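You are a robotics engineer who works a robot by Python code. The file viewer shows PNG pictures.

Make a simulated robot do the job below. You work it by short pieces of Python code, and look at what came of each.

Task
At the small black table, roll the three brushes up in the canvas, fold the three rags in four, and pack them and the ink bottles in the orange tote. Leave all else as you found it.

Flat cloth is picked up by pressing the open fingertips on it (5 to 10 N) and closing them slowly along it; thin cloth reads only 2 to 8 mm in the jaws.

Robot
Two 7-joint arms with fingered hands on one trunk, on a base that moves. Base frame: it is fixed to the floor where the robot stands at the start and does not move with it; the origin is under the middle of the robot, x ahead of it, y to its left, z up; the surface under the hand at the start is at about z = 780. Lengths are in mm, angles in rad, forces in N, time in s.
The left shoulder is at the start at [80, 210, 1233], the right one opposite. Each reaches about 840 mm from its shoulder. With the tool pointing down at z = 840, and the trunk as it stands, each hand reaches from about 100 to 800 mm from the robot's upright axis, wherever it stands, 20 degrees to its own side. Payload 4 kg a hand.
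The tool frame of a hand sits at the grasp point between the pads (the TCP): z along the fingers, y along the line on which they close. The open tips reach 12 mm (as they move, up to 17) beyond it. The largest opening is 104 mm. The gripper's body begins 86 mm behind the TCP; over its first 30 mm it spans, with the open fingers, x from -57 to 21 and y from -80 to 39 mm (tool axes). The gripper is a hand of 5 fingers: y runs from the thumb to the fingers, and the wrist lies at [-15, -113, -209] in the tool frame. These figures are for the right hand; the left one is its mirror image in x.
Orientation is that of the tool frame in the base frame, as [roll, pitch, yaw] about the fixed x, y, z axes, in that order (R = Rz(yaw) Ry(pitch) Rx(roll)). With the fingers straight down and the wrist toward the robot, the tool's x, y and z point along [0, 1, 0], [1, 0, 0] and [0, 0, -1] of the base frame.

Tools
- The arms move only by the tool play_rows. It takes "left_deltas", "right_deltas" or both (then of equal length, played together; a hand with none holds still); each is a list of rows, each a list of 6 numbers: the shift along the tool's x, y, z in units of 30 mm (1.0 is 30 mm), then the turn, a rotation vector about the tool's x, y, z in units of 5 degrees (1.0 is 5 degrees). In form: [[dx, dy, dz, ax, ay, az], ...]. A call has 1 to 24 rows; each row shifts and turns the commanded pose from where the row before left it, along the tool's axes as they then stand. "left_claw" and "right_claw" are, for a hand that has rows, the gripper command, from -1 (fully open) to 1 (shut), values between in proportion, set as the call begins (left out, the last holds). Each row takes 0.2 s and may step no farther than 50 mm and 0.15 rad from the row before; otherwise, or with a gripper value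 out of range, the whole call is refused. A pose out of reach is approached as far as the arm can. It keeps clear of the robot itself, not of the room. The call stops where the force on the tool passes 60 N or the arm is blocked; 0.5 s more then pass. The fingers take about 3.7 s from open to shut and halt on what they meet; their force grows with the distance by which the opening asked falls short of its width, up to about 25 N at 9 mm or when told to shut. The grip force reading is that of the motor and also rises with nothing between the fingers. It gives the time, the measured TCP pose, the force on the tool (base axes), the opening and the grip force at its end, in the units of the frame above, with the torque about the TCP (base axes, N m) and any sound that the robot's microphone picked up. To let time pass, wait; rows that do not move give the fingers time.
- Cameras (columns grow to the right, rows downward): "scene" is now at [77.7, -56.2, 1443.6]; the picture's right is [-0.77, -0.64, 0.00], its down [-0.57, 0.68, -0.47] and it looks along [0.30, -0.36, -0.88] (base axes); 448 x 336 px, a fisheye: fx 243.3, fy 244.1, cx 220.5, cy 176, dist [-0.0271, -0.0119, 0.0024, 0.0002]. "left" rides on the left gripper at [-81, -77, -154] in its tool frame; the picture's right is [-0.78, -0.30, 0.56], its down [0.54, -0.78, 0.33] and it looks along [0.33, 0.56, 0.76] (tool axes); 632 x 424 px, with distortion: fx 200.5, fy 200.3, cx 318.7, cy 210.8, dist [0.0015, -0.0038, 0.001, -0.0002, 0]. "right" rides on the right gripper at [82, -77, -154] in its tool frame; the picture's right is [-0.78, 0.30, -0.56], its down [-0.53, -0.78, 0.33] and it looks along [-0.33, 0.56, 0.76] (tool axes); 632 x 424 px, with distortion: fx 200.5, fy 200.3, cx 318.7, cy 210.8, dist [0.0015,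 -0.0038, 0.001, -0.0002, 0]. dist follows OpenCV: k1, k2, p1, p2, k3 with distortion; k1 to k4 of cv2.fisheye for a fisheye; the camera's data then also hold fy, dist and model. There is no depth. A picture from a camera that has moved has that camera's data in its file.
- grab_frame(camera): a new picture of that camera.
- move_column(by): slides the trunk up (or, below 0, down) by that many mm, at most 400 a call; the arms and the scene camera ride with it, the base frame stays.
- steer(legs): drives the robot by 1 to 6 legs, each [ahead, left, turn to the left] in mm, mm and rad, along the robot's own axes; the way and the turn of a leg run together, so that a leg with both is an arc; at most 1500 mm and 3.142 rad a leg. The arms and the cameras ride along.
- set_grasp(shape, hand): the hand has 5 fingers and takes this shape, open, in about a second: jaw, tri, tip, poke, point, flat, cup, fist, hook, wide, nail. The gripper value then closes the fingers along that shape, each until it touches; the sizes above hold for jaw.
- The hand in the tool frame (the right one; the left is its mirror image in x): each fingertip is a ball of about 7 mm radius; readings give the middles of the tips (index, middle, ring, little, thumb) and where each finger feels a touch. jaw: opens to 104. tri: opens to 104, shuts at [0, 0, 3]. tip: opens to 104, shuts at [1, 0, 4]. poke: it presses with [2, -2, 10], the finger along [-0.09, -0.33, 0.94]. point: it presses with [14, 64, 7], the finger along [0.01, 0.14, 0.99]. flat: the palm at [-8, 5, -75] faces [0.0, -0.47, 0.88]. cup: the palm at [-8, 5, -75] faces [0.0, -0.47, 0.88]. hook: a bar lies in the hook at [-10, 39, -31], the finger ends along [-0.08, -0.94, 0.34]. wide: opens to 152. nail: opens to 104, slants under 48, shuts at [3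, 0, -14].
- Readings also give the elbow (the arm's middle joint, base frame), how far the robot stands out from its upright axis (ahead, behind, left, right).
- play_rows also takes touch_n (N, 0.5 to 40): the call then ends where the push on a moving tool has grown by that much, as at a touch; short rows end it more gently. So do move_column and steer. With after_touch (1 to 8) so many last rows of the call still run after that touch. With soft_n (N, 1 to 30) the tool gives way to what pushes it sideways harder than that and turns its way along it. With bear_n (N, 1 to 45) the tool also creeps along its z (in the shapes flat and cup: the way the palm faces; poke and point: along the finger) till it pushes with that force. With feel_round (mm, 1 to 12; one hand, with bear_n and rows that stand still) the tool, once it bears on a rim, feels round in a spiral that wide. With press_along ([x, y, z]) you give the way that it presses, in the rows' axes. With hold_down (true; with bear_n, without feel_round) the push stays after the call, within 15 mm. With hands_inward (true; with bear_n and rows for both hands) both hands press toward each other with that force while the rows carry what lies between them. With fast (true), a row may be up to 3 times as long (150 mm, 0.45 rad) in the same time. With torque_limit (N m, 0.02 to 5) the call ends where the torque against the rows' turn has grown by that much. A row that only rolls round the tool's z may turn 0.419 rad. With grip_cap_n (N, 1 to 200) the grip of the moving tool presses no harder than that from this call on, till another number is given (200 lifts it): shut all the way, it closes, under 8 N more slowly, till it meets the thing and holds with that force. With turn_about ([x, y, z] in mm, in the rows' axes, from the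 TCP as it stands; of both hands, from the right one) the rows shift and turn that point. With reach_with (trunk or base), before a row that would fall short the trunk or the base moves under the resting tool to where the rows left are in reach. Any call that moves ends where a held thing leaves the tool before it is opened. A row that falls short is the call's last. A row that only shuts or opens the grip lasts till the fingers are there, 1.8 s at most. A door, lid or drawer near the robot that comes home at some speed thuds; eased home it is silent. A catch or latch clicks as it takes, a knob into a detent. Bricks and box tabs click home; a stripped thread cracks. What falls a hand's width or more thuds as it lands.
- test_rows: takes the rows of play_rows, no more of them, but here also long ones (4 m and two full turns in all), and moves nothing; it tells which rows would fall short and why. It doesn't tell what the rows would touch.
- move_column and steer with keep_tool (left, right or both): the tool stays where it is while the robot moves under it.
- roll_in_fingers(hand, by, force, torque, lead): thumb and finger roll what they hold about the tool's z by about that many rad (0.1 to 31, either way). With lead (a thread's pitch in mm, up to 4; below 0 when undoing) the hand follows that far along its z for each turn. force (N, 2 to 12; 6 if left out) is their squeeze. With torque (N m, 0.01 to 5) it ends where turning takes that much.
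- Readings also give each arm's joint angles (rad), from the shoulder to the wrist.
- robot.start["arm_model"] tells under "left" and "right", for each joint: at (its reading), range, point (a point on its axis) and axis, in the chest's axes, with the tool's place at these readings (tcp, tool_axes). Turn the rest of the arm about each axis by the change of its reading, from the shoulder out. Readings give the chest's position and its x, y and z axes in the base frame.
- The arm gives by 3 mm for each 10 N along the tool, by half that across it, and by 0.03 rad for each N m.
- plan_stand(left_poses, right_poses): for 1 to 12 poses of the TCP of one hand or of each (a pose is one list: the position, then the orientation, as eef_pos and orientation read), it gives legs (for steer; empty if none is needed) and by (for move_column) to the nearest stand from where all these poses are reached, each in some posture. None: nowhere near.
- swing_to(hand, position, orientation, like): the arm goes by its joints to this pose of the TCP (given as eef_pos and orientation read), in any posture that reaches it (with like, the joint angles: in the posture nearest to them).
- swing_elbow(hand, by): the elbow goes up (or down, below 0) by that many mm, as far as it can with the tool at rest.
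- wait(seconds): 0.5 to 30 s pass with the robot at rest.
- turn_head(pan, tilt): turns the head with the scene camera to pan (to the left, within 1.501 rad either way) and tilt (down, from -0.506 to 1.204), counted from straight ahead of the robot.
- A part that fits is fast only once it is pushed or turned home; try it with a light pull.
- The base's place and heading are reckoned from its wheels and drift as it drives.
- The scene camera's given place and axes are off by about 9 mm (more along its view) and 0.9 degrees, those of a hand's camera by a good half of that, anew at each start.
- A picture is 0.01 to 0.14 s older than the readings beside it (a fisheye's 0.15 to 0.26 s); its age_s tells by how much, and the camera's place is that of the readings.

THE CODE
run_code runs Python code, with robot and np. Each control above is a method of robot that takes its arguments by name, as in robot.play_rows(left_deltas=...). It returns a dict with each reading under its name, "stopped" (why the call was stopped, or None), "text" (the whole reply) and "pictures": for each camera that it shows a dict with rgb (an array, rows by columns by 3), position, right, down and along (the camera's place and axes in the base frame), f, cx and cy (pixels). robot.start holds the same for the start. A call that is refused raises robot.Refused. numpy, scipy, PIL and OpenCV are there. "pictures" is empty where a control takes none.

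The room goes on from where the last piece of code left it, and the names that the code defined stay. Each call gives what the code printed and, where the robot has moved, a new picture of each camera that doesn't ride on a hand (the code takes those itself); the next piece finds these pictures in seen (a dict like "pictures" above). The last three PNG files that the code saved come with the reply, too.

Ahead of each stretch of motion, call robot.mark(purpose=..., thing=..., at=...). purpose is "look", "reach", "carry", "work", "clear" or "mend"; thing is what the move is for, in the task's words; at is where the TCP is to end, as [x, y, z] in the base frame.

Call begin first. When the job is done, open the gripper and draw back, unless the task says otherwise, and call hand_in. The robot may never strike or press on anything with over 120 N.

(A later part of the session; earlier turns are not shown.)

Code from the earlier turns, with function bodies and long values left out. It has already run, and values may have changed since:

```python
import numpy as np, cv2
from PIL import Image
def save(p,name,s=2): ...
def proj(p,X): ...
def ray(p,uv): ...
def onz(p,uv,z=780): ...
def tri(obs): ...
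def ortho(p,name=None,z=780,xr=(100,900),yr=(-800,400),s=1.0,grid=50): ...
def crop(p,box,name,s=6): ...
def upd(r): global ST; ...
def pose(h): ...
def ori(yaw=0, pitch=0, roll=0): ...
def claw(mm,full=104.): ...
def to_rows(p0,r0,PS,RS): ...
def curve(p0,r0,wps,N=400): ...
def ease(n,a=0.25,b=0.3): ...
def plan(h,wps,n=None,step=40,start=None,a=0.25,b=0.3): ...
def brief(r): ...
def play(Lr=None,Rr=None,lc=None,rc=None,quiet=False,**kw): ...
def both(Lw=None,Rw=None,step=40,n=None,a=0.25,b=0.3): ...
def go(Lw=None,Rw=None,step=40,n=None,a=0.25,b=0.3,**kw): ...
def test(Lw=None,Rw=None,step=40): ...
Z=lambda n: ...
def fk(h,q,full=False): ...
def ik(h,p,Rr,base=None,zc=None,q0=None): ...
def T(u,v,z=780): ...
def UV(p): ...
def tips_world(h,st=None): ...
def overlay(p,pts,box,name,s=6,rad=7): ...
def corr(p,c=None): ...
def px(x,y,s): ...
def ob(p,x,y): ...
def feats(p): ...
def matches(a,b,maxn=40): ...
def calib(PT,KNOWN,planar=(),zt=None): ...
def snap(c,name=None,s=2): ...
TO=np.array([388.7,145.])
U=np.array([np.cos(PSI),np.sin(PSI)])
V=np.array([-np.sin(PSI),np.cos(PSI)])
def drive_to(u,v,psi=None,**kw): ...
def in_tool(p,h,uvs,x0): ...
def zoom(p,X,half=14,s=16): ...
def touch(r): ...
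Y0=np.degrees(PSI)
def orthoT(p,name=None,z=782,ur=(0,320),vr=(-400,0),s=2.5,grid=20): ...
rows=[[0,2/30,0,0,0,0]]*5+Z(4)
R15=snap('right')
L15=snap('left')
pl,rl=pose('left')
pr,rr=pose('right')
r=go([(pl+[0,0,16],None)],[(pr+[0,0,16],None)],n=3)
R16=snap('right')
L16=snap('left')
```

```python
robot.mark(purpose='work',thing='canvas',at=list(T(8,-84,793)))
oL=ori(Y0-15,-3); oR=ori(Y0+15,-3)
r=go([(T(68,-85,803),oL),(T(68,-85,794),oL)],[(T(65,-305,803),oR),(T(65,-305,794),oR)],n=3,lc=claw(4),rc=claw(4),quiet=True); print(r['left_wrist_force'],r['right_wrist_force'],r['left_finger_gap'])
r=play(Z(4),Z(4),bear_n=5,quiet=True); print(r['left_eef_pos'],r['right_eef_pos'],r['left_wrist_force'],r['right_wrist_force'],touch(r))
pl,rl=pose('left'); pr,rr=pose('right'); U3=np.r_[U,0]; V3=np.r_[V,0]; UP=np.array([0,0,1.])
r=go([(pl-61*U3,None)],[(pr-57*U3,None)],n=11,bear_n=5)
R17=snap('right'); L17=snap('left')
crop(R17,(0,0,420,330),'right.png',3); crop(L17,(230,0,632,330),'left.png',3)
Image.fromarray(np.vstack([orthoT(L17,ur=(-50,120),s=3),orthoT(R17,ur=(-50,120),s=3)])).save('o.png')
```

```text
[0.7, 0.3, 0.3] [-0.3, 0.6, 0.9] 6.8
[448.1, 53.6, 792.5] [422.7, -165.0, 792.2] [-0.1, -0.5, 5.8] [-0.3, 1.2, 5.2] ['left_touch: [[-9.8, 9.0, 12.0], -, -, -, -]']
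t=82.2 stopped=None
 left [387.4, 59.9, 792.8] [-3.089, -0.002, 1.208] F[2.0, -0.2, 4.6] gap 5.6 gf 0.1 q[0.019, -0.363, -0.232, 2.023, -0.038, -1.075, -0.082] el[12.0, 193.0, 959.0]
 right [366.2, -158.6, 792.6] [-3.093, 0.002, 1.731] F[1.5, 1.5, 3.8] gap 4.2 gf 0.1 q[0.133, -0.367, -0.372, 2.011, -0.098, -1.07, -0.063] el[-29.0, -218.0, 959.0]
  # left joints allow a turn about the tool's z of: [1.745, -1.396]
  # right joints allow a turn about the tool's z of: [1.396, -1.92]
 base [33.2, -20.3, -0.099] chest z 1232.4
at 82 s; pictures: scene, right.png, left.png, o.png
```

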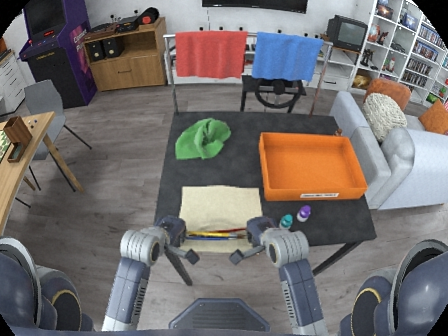

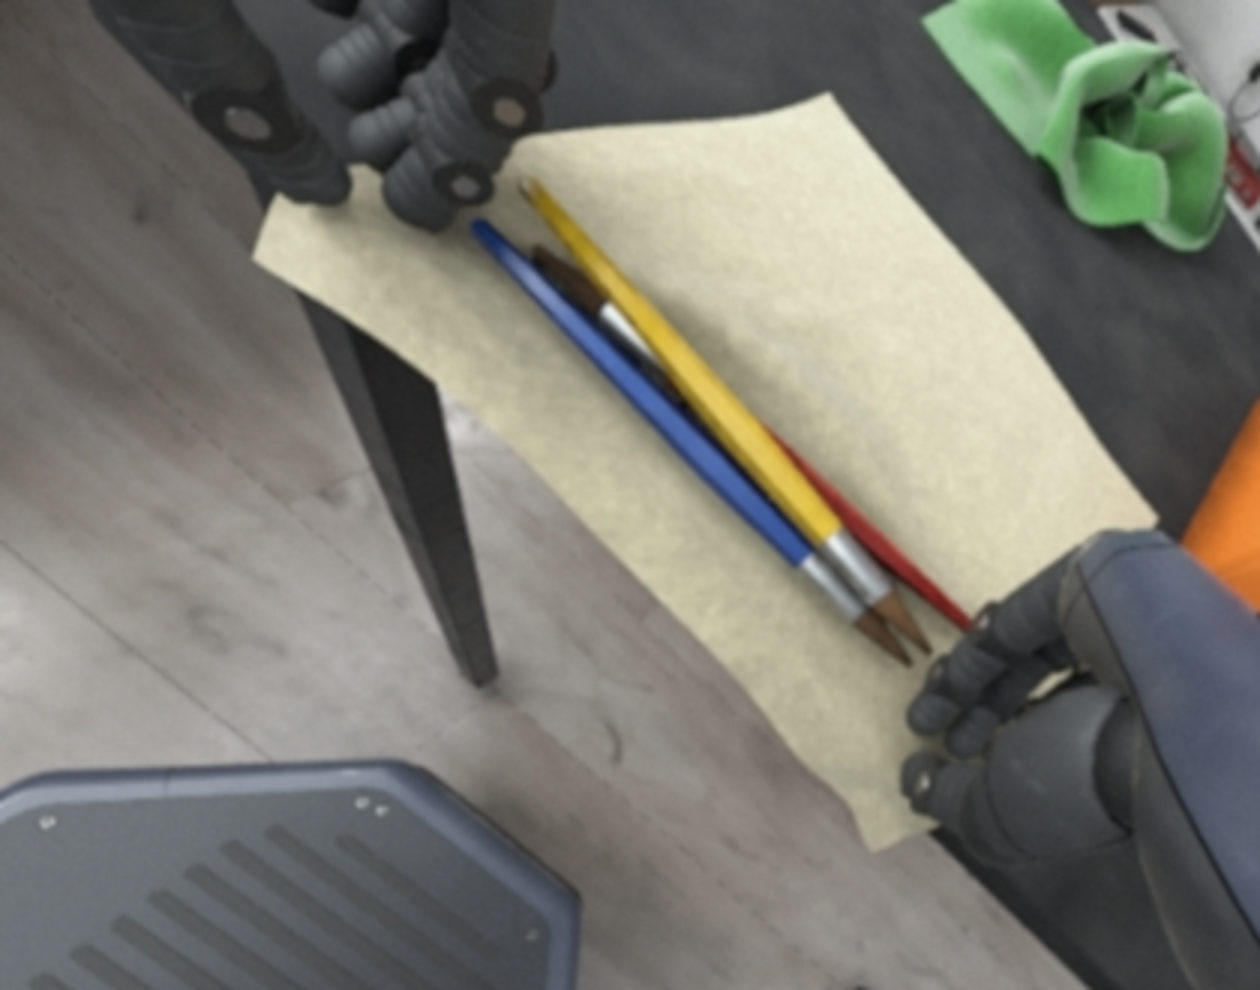

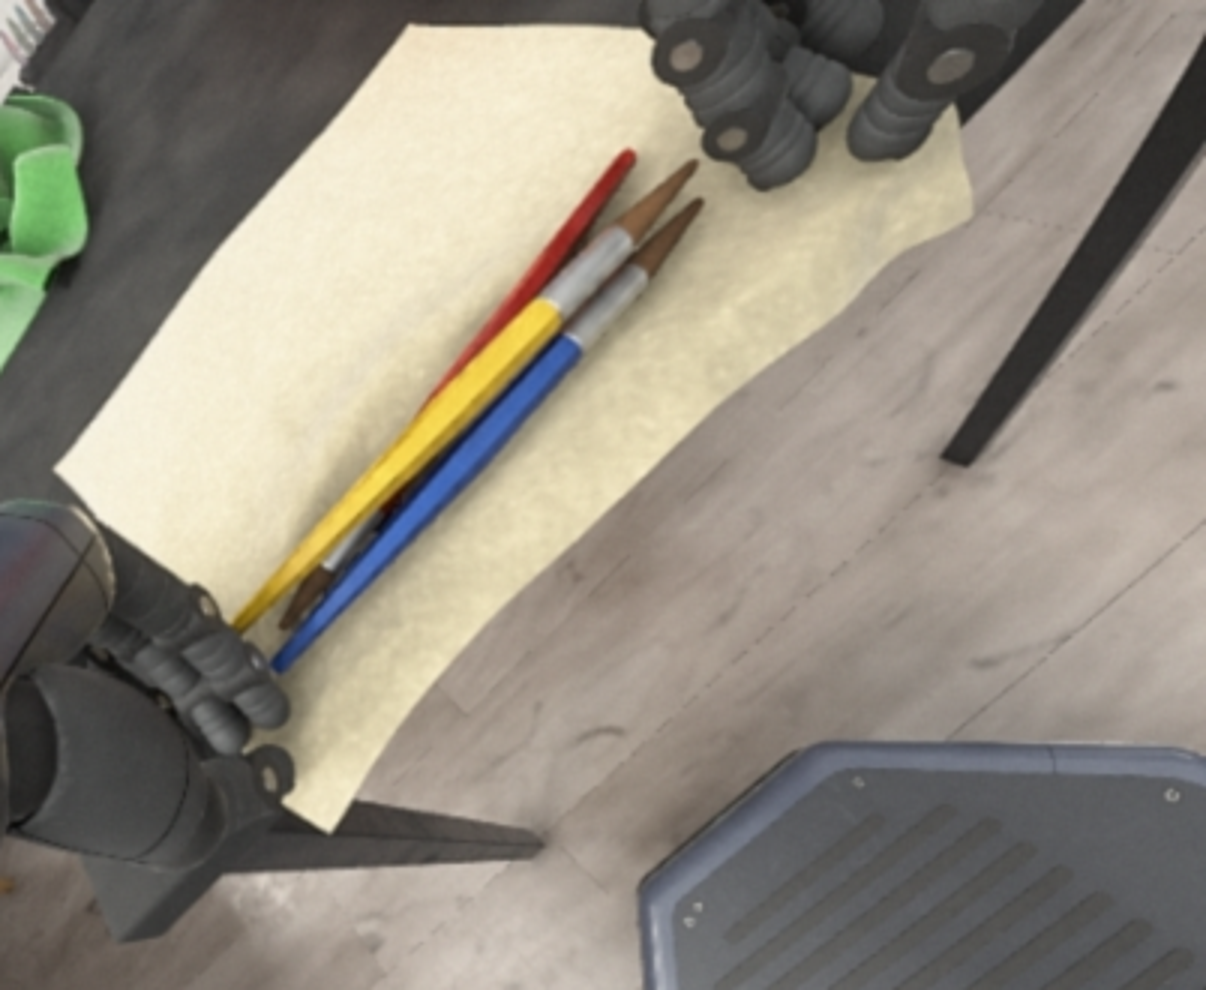

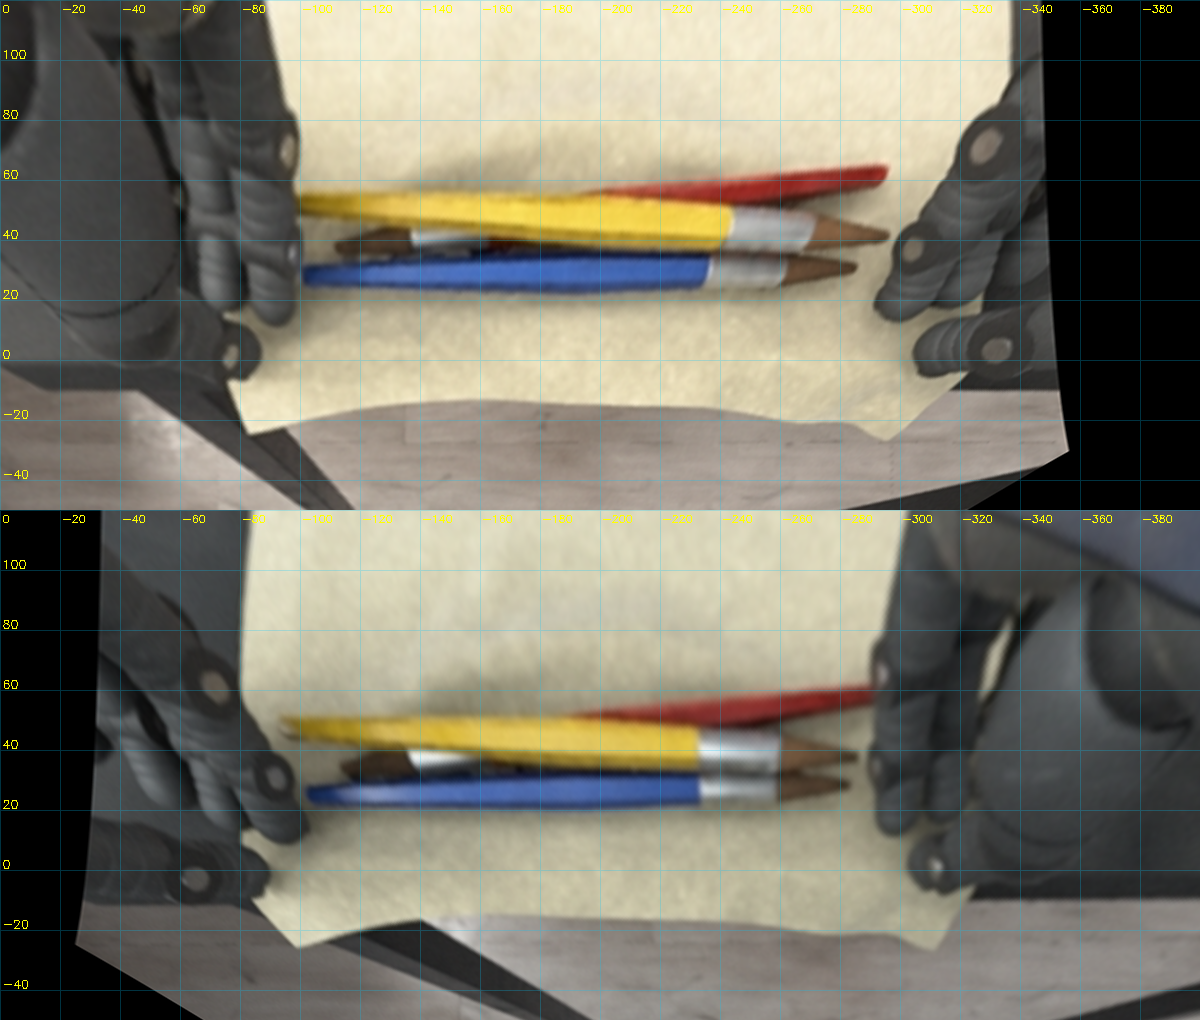

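```python
def UVZ(X): X=np.array(X); return np.r_[UV(X),round(float(X[2]),1)]
def cp(x,y,ox=0,oy=0,s=3): return [(x+.5)/s-.5+ox,(y+.5)/s-.5+oy]
for nm,a,b in [('Lcorner',(330,831),(254,260)),('Rcorner',(972,214),(872,851)),('blueL',(276,666),(478,226)),('blueR',(702,201),(909,665)),('yelR',(695,161),(930,653)),('BL',(55,467),(829,93)),('BR',(410,25),(1160,518))]:
    X,e=tri([(L17,cp(*a,230)),(R17,cp(*b))]); print(nm,UVZ(X),e)
def bright(p,g=0.55):
    q=dict(p); q['rgb']=(255*(p['rgb']/255.)**g).astype(np.uint8); return q
a=orthoT(bright(L17),z=780,ur=(-40,30),vr=(-90,20),s=6,grid=10); b=orthoT(bright(R17),z=780,ur=(-40,30),vr=(-400,-290),s=6,grid=10)
Image.fromarray(np.hstack([a,b])).save('o.png')
```

```text
Lcorner [-14.6 -71.3 749.4] [1.2, 1.2]
Rcorner [ -17.8 -321.7  753.9] [0.2, 0.2]
blueL [  27.5 -102.   780.7] [1.6, 1.6]
blueR [  27.2 -282.2  784.8] [0.8, 0.8]
yelR [  29.7 -282.6  796. ] [1.1, 1.1]
BL [213.2 -77.8 780. ] [1.9, 1.9]
BR [ 211.2 -336.9  778. ] [0.6, 0.6]
at 82 s; pictures: o.png
```

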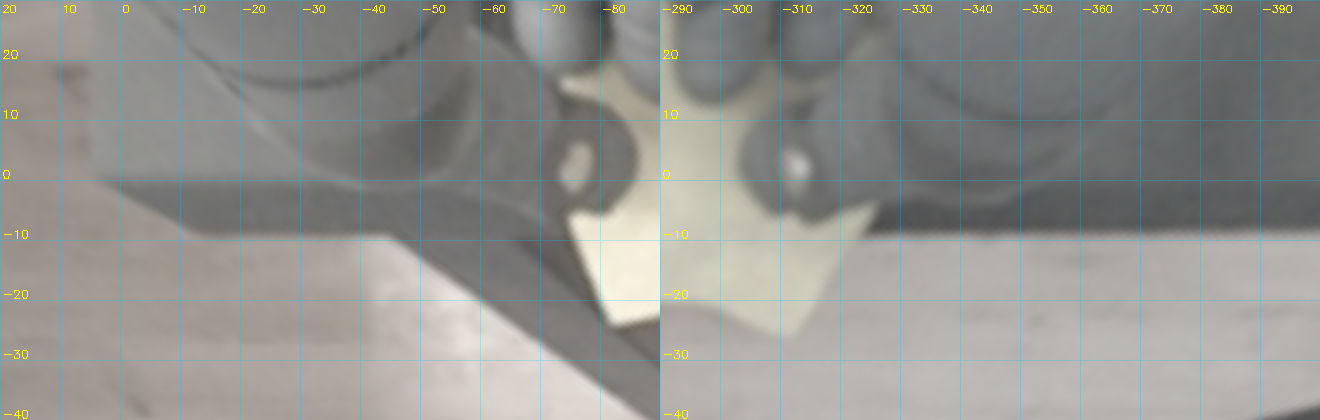

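```python
def at(pt,off,Rr): return (np.array(pt,float)-Rr.apply(np.array(off,float)),Rr)
def thumb(u,v,z,g,Rr): return at(T(u,v,z),[0,-g,3.2],Rr)
def scoop_path(h):
    s=-1 if h=='left' else 1; v=-95 if h=='left' else -300; y=Y0+15*s
    p,r_=pose(h)
    return [(p+[0,0,14]-3*U3,ori(y,2)),thumb(-32,v,797,24,ori(y,25)),thumb(-46,v,768,33,ori(y,48)),thumb(-32,v,739,35,ori(y,65)),thumb(-8,v,739,35,ori(y,65))]
Lw,Rw=scoop_path('left'),scoop_path('right')
for w in Lw: print(UVZ(w[0]))
t=test(Lw,Rw,step=30)
print(ik('left',*Lw[-1]),ik('right',*Rw[-1]))
```

```text
[  4.2 -84.8 806.8]
[ -12.3 -100.3  810. ]
[ -27.  -100.1  794.7]
[-20.5 -98.1 772.1]
[  3.5 -98.1 772.1]
every row is in reach
left fingertips at the last pose, as now bent (base frame): [[386.0, 39.0, 776.0], [392.0, 54.0, 776.0], [396.0, 71.0, 778.0], [391.0, 89.0, 784.0], [380.0, 48.0, 759.0]]
right fingertips at the last pose, as now bent (base frame): [[368.0, -145.0, 776.0], [371.0, -162.0, 776.0], [372.0, -179.0, 778.0], [363.0, -194.0, 785.0], [360.0, -152.0, 759.0]]
(0.0, array([-0.13, -0.51, -0.11,  1.18, -0.06,  1.11, -0.02]), array([-22., 221., 980.])) (0.0, array([-0.06, -0.51, -0.13,  1.17, -0.1 ,  1.11,  0.  ]), array([ -69., -233.,  981.]))
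at 82 s; pictures: scene
```

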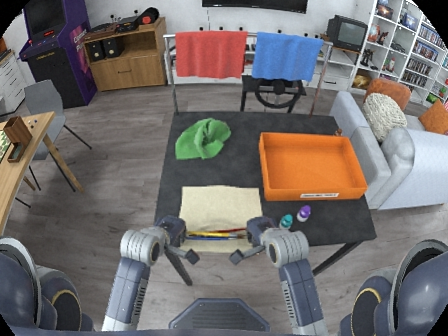

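```python
robot.mark(purpose='reach',thing='canvas',at=list(Lw[-1][0]))
Lr,Rr_=both(Lw[:4],Rw[:4],step=32); print(len(Lr))
r=play(Lr,Rr_,lc=claw(56),rc=claw(56))
print([UVZ(x) for x in tips_world('left')],[UVZ(x) for x in tips_world('right')])
R18=snap('right','right.png'); L18=snap('left','left.png')
```

```text
12
t=85.7 stopped=None
 left [357.9, 49.9, 768.7] [2.005, -0.004, 1.209] F[0.4, 1.5, 0.7] gap 55.5 gf 0.0 q[-0.218, -0.55, -0.103, 1.164, 0.033, 1.168, -0.079] el[-29.0, 235.0, 987.0]
 right [338.2, -148.8, 768.9] [2.012, 0.002, 1.732] F[0.3, -0.1, 0.5] gap 55.5 gf 0.0 q[-0.185, -0.548, -0.138, 1.168, 0.03, 1.155, -0.093] el[-78.0, -257.0, 987.0]
  # left joints allow a turn about the tool's z of: [1.92, -1.571]
  # right joints allow a turn about the tool's z of: [1.396, -1.92]
 base [33.2, -20.3, -0.099] chest z 1232.4
[array([  -4.5, -108.3,  799.2]), array([-6.000e-01, -9.110e+01,  7.993e+02]), array([ 7.000e-01, -7.480e+01,  8.019e+02]), array([ -5.8, -58. , 808.2]), array([-32.4, -94. , 735.2])] [array([  -4.4, -286.7,  798.7]), array([-1.000e-01, -3.041e+02,  7.985e+02]), array([ 8.000e-01, -3.194e+02,  8.014e+02]), array([  -4.6, -337.4,  808.9]), array([ -33. , -300.5,  735.3])]
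at 86 s; pictures: scene, right.png, left.png
```

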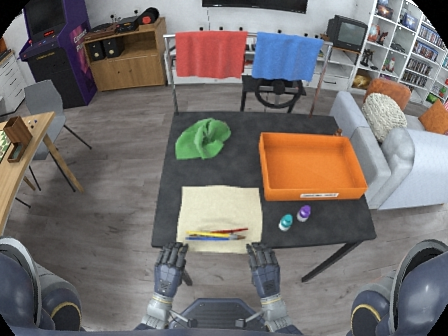

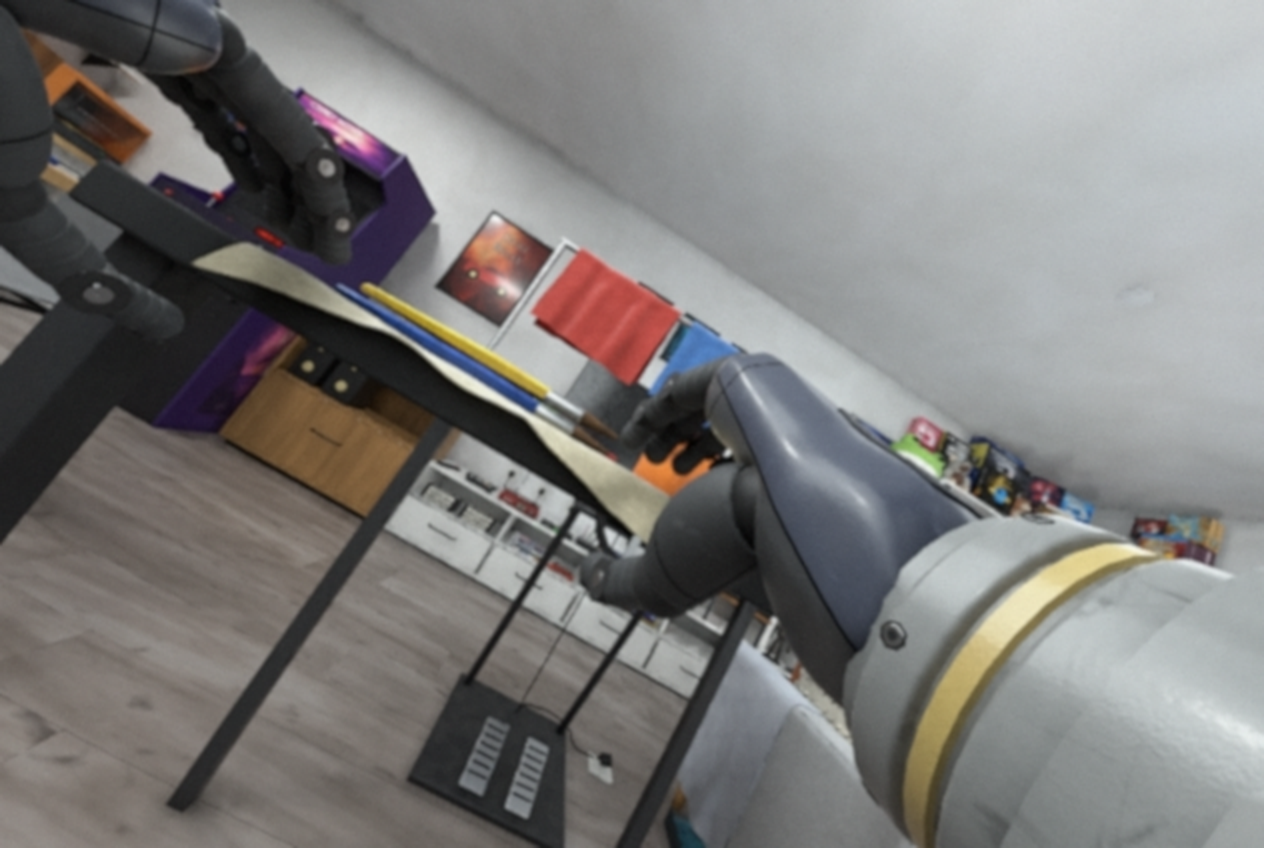

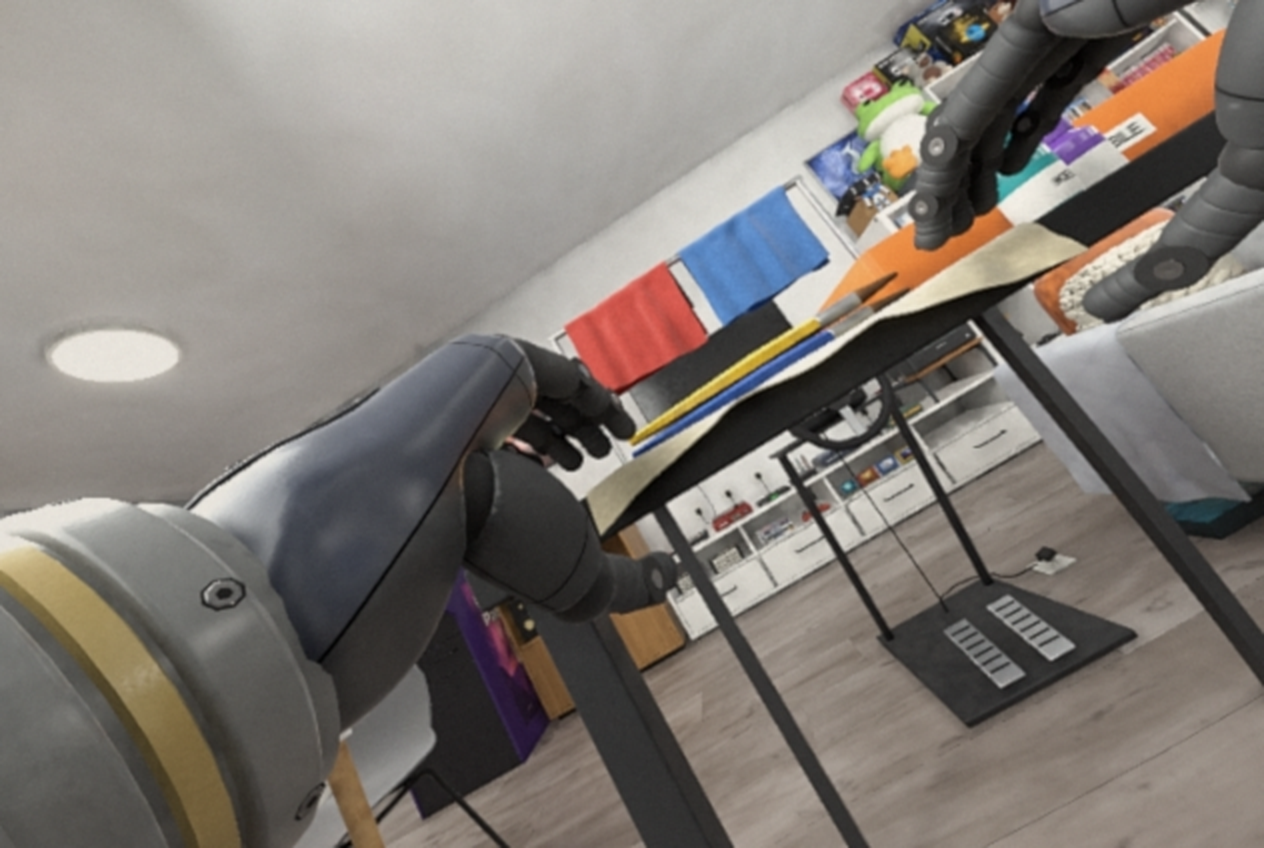

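```python
def onu(p,uvs,u):
    W=ray(p,uvs); o=p['position']; t=(u-(o[:2]-TO)@U)/(W[:,:2]@U); X=o+W*t[:,None]; return np.c_[UV(X),np.round(X[:,2],1)]
print(UVZ(tri([(R18,px(190,263,2)),(L18,px(601,535,2))])[0]))
for u in (-12,-18,-24):
    print(u,'R',onu(R18,[px(*a,2) for a in [(190,263),(250,283),(300,302),(350,321),(527,420),(560,460),(600,501)]],u)[:,1:].tolist())
    print(u,'L',onu(L18,[px(*a,2) for a in [(601,535),(630,503),(670,464),(872,318),(940,303),(1010,282),(1088,247)]],u)[:,1:].tolist())
```

```text
[ -9.9 -73.1 759.8]
-12 R [[-75.0, 758.6], [-100.2, 764.8], [-122.2, 769.2], [-144.8, 773.6], [-238.3, 777.2], [-262.3, 768.9], [-289.7, 762.0]]
-12 L [[-73.5, 761.2], [-93.6, 766.9], [-119.8, 772.8], [-235.0, 781.4], [-262.6, 771.0], [-291.6, 762.7], [-326.5, 758.0]]
-18 R [[-80.8, 759.0], [-105.2, 764.9], [-126.6, 769.2], [-148.5, 773.5], [-239.2, 776.9], [-262.5, 768.9], [-289.0, 762.2]]
-18 L [[-75.3, 761.3], [-94.7, 766.8], [-120.1, 772.5], [-231.7, 780.8], [-258.5, 770.7], [-286.6, 762.7], [-320.4, 758.2]]
-24 R [[-86.5, 759.3], [-110.2, 765.1], [-130.9, 769.2], [-152.1, 773.4], [-240.0, 776.7], [-262.6, 768.9], [-288.4, 762.4]]
-24 L [[-77.1, 761.3], [-95.9, 766.7], [-120.5, 772.2], [-228.5, 780.3], [-254.4, 770.5], [-281.6, 762.8], [-314.3, 758.4]]
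at 86 s; pictures: none, as the robot has not moved
```

```python
oL=ori(Y0-15,65); oR=ori(Y0+15,65)
r=go([thumb(-9,-100,740,35.5,oL)],[thumb(-9,-299,740,35.5,oR)],n=3,quiet=True)
print(UVZ(tips_world('left')[4]),UVZ(tips_world('right')[4]),touch(r))
def closing(h,v,o):
    p0,r0=pose(h); PS=[]
    for i in range(10):
        f=min(1,(i+2)/10); g=35.5-28*f
        PS.append(thumb(-10.5,v,744+31*f,g,o)[0])
    return to_rows(p0,r0,PS,[o]*10)+Z(2)
r=play(closing('left',-100,oL),closing('right',-299,oR),lc=1,rc=1,grip_cap_n=14)
print([UVZ(x) for x in tips_world('left')[[0,1,4]]],[UVZ(x) for x in tips_world('right')[[0,1,4]]])
R19=snap('right'); L19=snap('left')
crop(R19,(0,50,400,330),'right.png',3); crop(L19,(232,50,632,330),'left.png',3)
```

```text
[  -8.4 -100.4  740.5] [  -9.2 -299.5  740.3] []
t=89.7 stopped=None
 left [367.9, 46.1, 785.6] [2.002, 0.001, 1.208] F[-0.1, -0.2, 5.3] gap 0.0 gf 14.2 q[-0.218, -0.565, -0.101, 1.244, 0.031, 1.105, -0.075] el[-32.0, 236.0, 990.0]
 right [348.2, -151.2, 785.4] [1.995, -0.002, 1.733] F[1.1, -0.8, 4.2] gap 0.0 gf 14.4 q[-0.194, -0.557, -0.122, 1.232, 0.024, 1.117, -0.08] el[-80.0, -258.0, 988.0]
  # left_mean force: [-0.17, 0.09, 4.82]
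  # right_mean force: [0.79, -0.14, 3.6]
  # left joints allow a turn about the tool's z of: [1.92, -1.396]
  # right joints allow a turn about the tool's z of: [1.396, -1.92]
 base [33.2, -20.3, -0.099] chest z 1232.5
[array([  -5.9, -108.2,  787.6]), array([ -1.4, -90.4, 786.5]), array([-10. , -98.7, 777.2])] [array([  -6.7, -293.4,  787.1]), array([  -1.4, -307.8,  786.9]), array([ -10.2, -300.9,  778.3])]
at 90 s; pictures: scene, right.png, left.png
```

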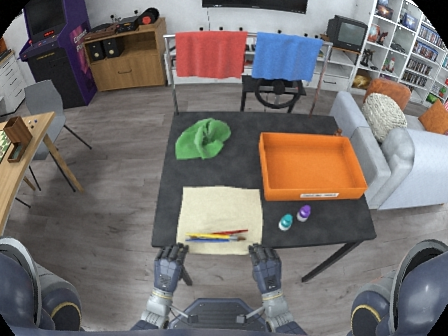

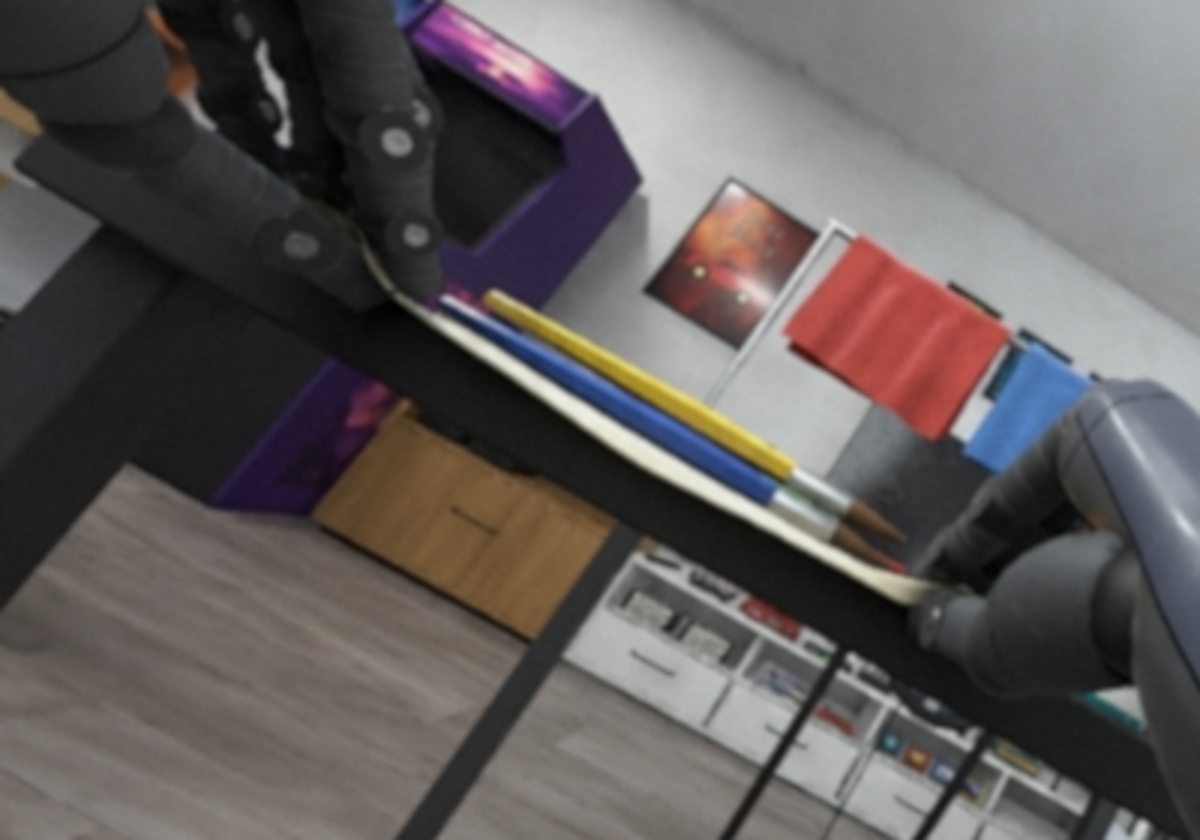

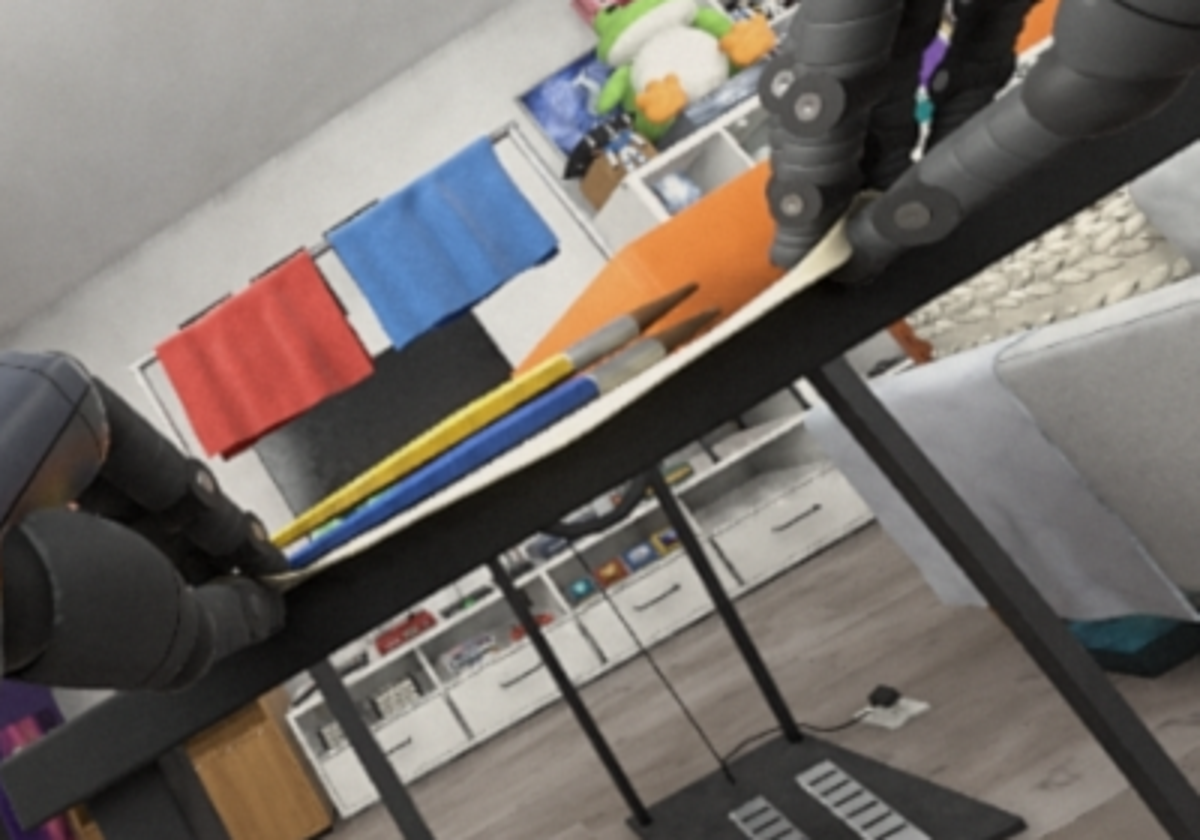

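```python
PIN=[0,0,3.5]
def pin(h,u,z,pitch,roll,v=None,yaw=15):
    s=-1 if h=='left' else 1; v=v if v is not None else (-97.5 if h=='left' else -301)
    return at(T(u,v,z),PIN,ori(Y0+yaw*s,pitch,roll*s))
print(UVZ(pose('left')[0]+pose('left')[1].apply(PIN)),UVZ(pose('right')[0]+pose('right')[1].apply(PIN)))
spec=[(-5,797,55,1),(8,814,35,4),(30,823,12,8)]
Lw=[pin('left',*s) for s in spec]; Rw=[pin('right',*s) for s in spec]
spec2=[(58,820,-12,12),(72,808,-25,12)]
t=test(Lw+[pin('left',*s) for s in spec2],Rw+[pin('right',*s) for s in spec2],step=25)
robot.mark(purpose='work',thing='canvas',at=list(pin('right',*spec2[-1])[0]))
if 'every row' in t['text']:
    r=go(Lw,Rw,step=26)
    R20=snap('right'); L20=snap('left')
    crop(R20,(0,0,420,330),'right.png',3); crop(L20,(212,0,632,330),'left.png',3)
```

```text
[  -7.7 -101.3  784.1] [  -7.5 -297.9  784. ]
every row is in reach
left fingertips at the last pose, as now bent (base frame): [[452.0, 34.0, 803.0], [457.0, 51.0, 800.0], [462.0, 67.0, 801.0], [473.0, 80.0, 810.0], [447.0, 44.0, 807.0]]
right fingertips at the last pose, as now bent (base frame): [[433.0, -158.0, 804.0], [435.0, -171.0, 800.0], [437.0, -189.0, 801.0], [445.0, -205.0, 810.0], [426.0, -166.0, 808.0]]
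t=92.5 stopped=None
 left [408.1, 44.8, 823.6] [2.937, 0.144, 1.211] F[-1.6, -2.2, -0.7] gap 0.0 gf 13.8 q[-0.358, -0.466, 0.108, 2.063, 0.185, -0.747, 0.009] el[-2.0, 244.0, 973.0]
 right [388.1, -156.7, 823.7] [2.937, -0.145, 1.733] F[-0.4, 2.9, -0.1] gap 0.0 gf 14.3 q[-0.318, -0.459, 0.063, 2.059, 0.169, -0.749, 0.007] el[-53.0, -271.0, 972.0]
  # left joints allow a turn about the tool's z of: [1.745, -1.745]
  # right joints allow a turn about the tool's z of: [1.571, -1.745]
 base [33.2, -20.3, -0.099] chest z 1232.4
at 92 s; pictures: scene, right.png, left.png
```

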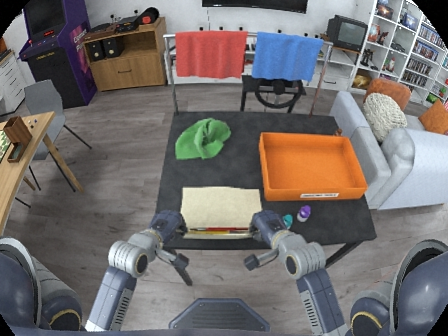

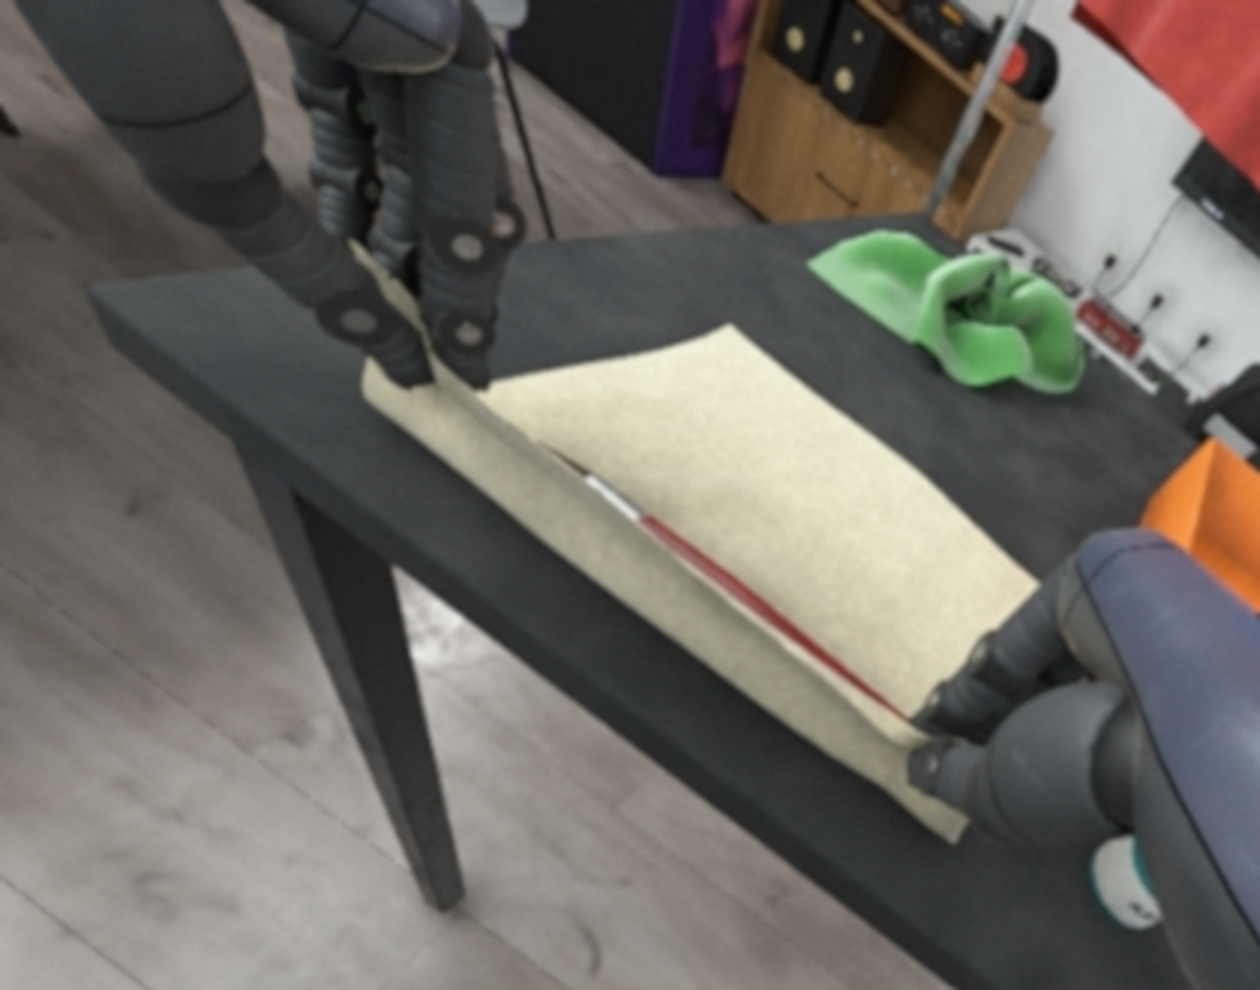

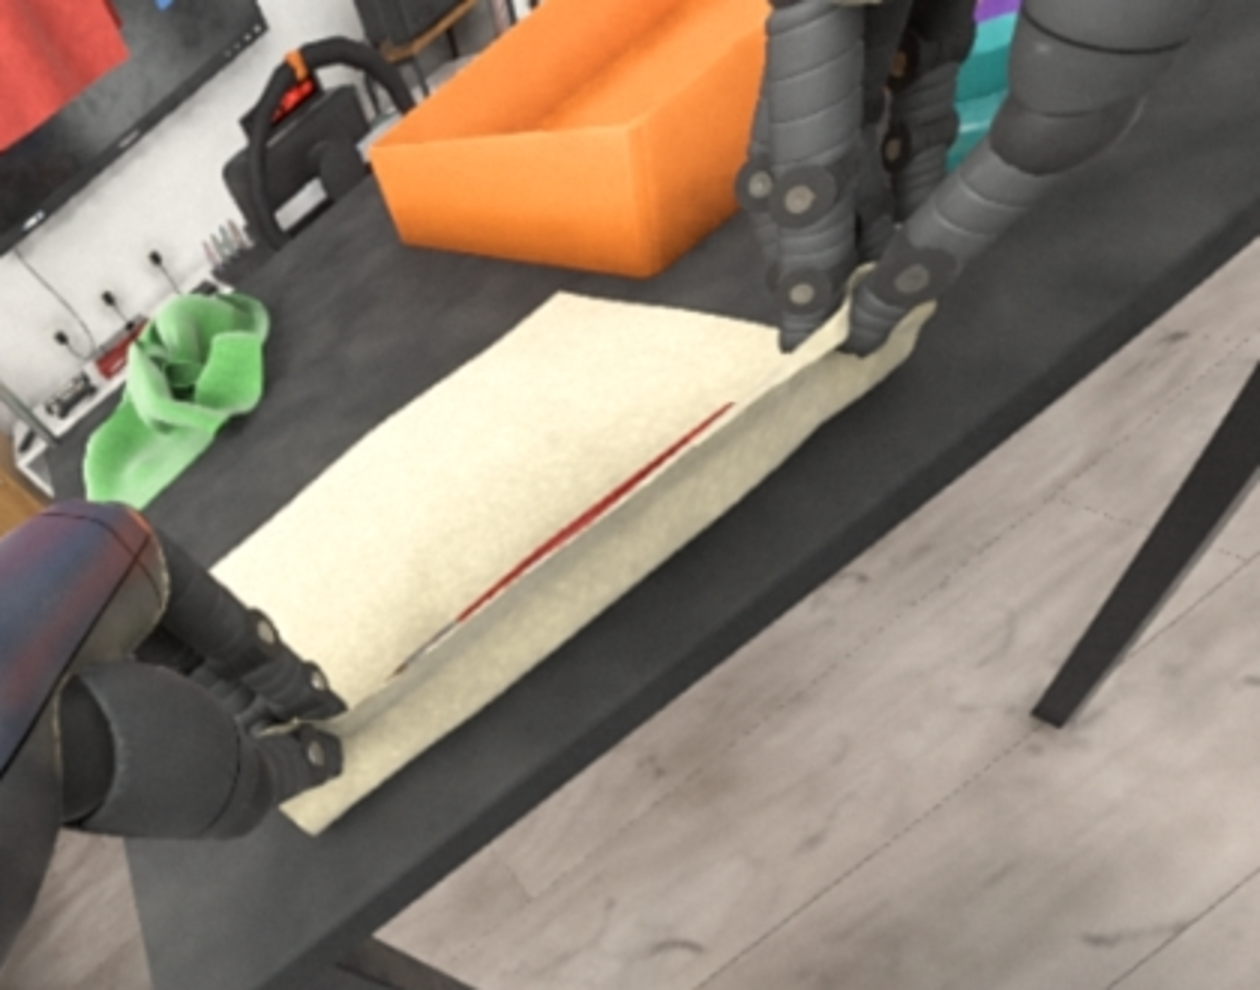

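```python
S20=snap('scene')
Image.fromarray(np.vstack([orthoT(L20,z=787,ur=(-10,130),s=3),orthoT(R20,z=787,ur=(-10,130),s=3),orthoT(S20,z=787,ur=(-10,130),s=3)])).save('o.png')
print(UVZ(tri([(L20,cp(560,291,212)),(R20,cp(1045,590))])[0]),UVZ(tri([(L20,cp(209,570,212)),(R20,cp(730,322))])[0]))
print('fold L',UVZ(tri([(L20,cp(313,836,212)),(R20,cp(364,400))])[0]),'fold R',UVZ(tri([(L20,cp(933,315,212)),(R20,cp(957,843))])[0]))
```

```text
[ 167.3 -309.8  804.4] [193.9 -89.4 791.7]
fold L [ 29.6 -72.1 780.2] fold R [  20.9 -326.3  805.7]
at 92 s; pictures: o.png
```

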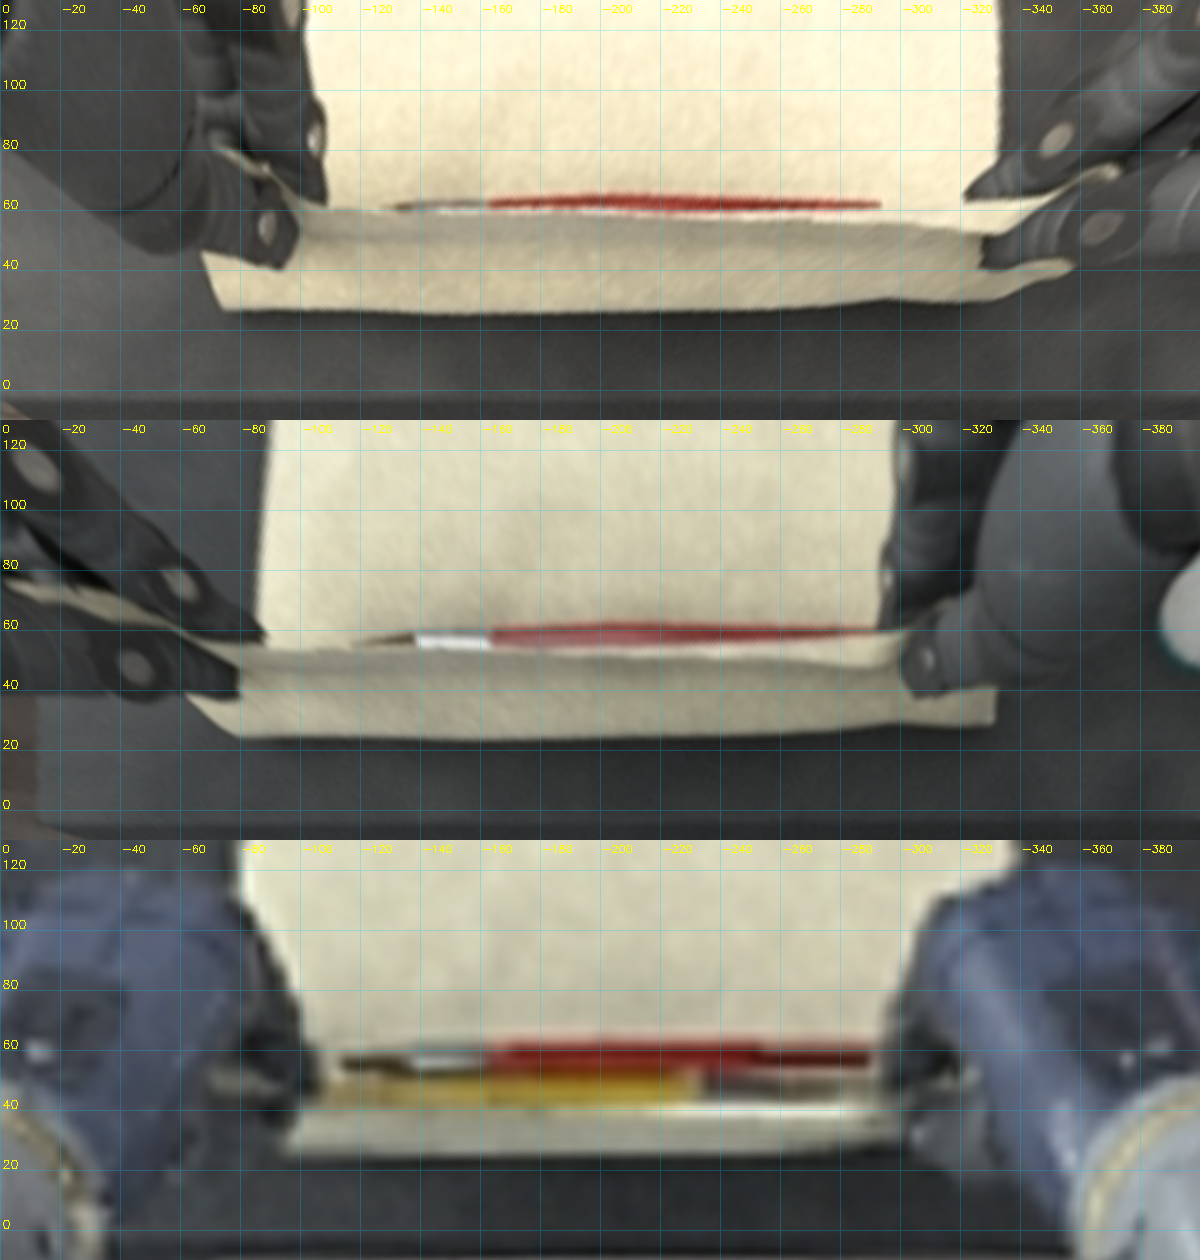

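```python
spec2=[(58,818,-10,12),(85,800,-25,12)]
Lw=[pin('left',*s,v=-98) for s in spec2]; Rw=[pin('right',*s,v=-300.5) for s in spec2]
robot.mark(purpose='work',thing='canvas',at=list(Rw[-1][0]))
r=go(Lw,Rw,step=24)
R21=snap('right'); L21=snap('left'); S21=snap('scene')
crop(R21,(0,0,420,330),'right.png',3); crop(L21,(212,0,632,330),'left.png',3)
Image.fromarray(np.vstack([orthoT(L21,z=790,ur=(0,140),s=3),orthoT(R21,z=790,ur=(0,140),s=3)])).save('o.png')
```

```text
t=94.6 stopped=None
 left [465.0, 38.8, 803.3] [-2.702, 0.209, 1.206] F[-2.2, -5.4, -1.0] gap 0.0 gf 14.1 q[-0.319, 0.274, 0.246, 1.56, 0.175, -1.656, -0.14] el[191.0, 148.0, 938.0]
 right [444.6, -162.7, 803.4] [-2.702, -0.209, 1.734] F[-3.0, 6.4, 0.5] gap 0.0 gf 14.0 q[-0.278, 0.271, 0.18, 1.562, 0.188, -1.649, -0.108] el[154.0, -225.0, 938.0]
  # left joints allow a turn about the tool's z of: [2.094, -2.443]
  # right joints allow a turn about the tool's z of: [2.443, -2.094]
 base [33.2, -20.3, -0.099] chest z 1232.4
at 95 s; pictures: scene, right.png, left.png, o.png
```

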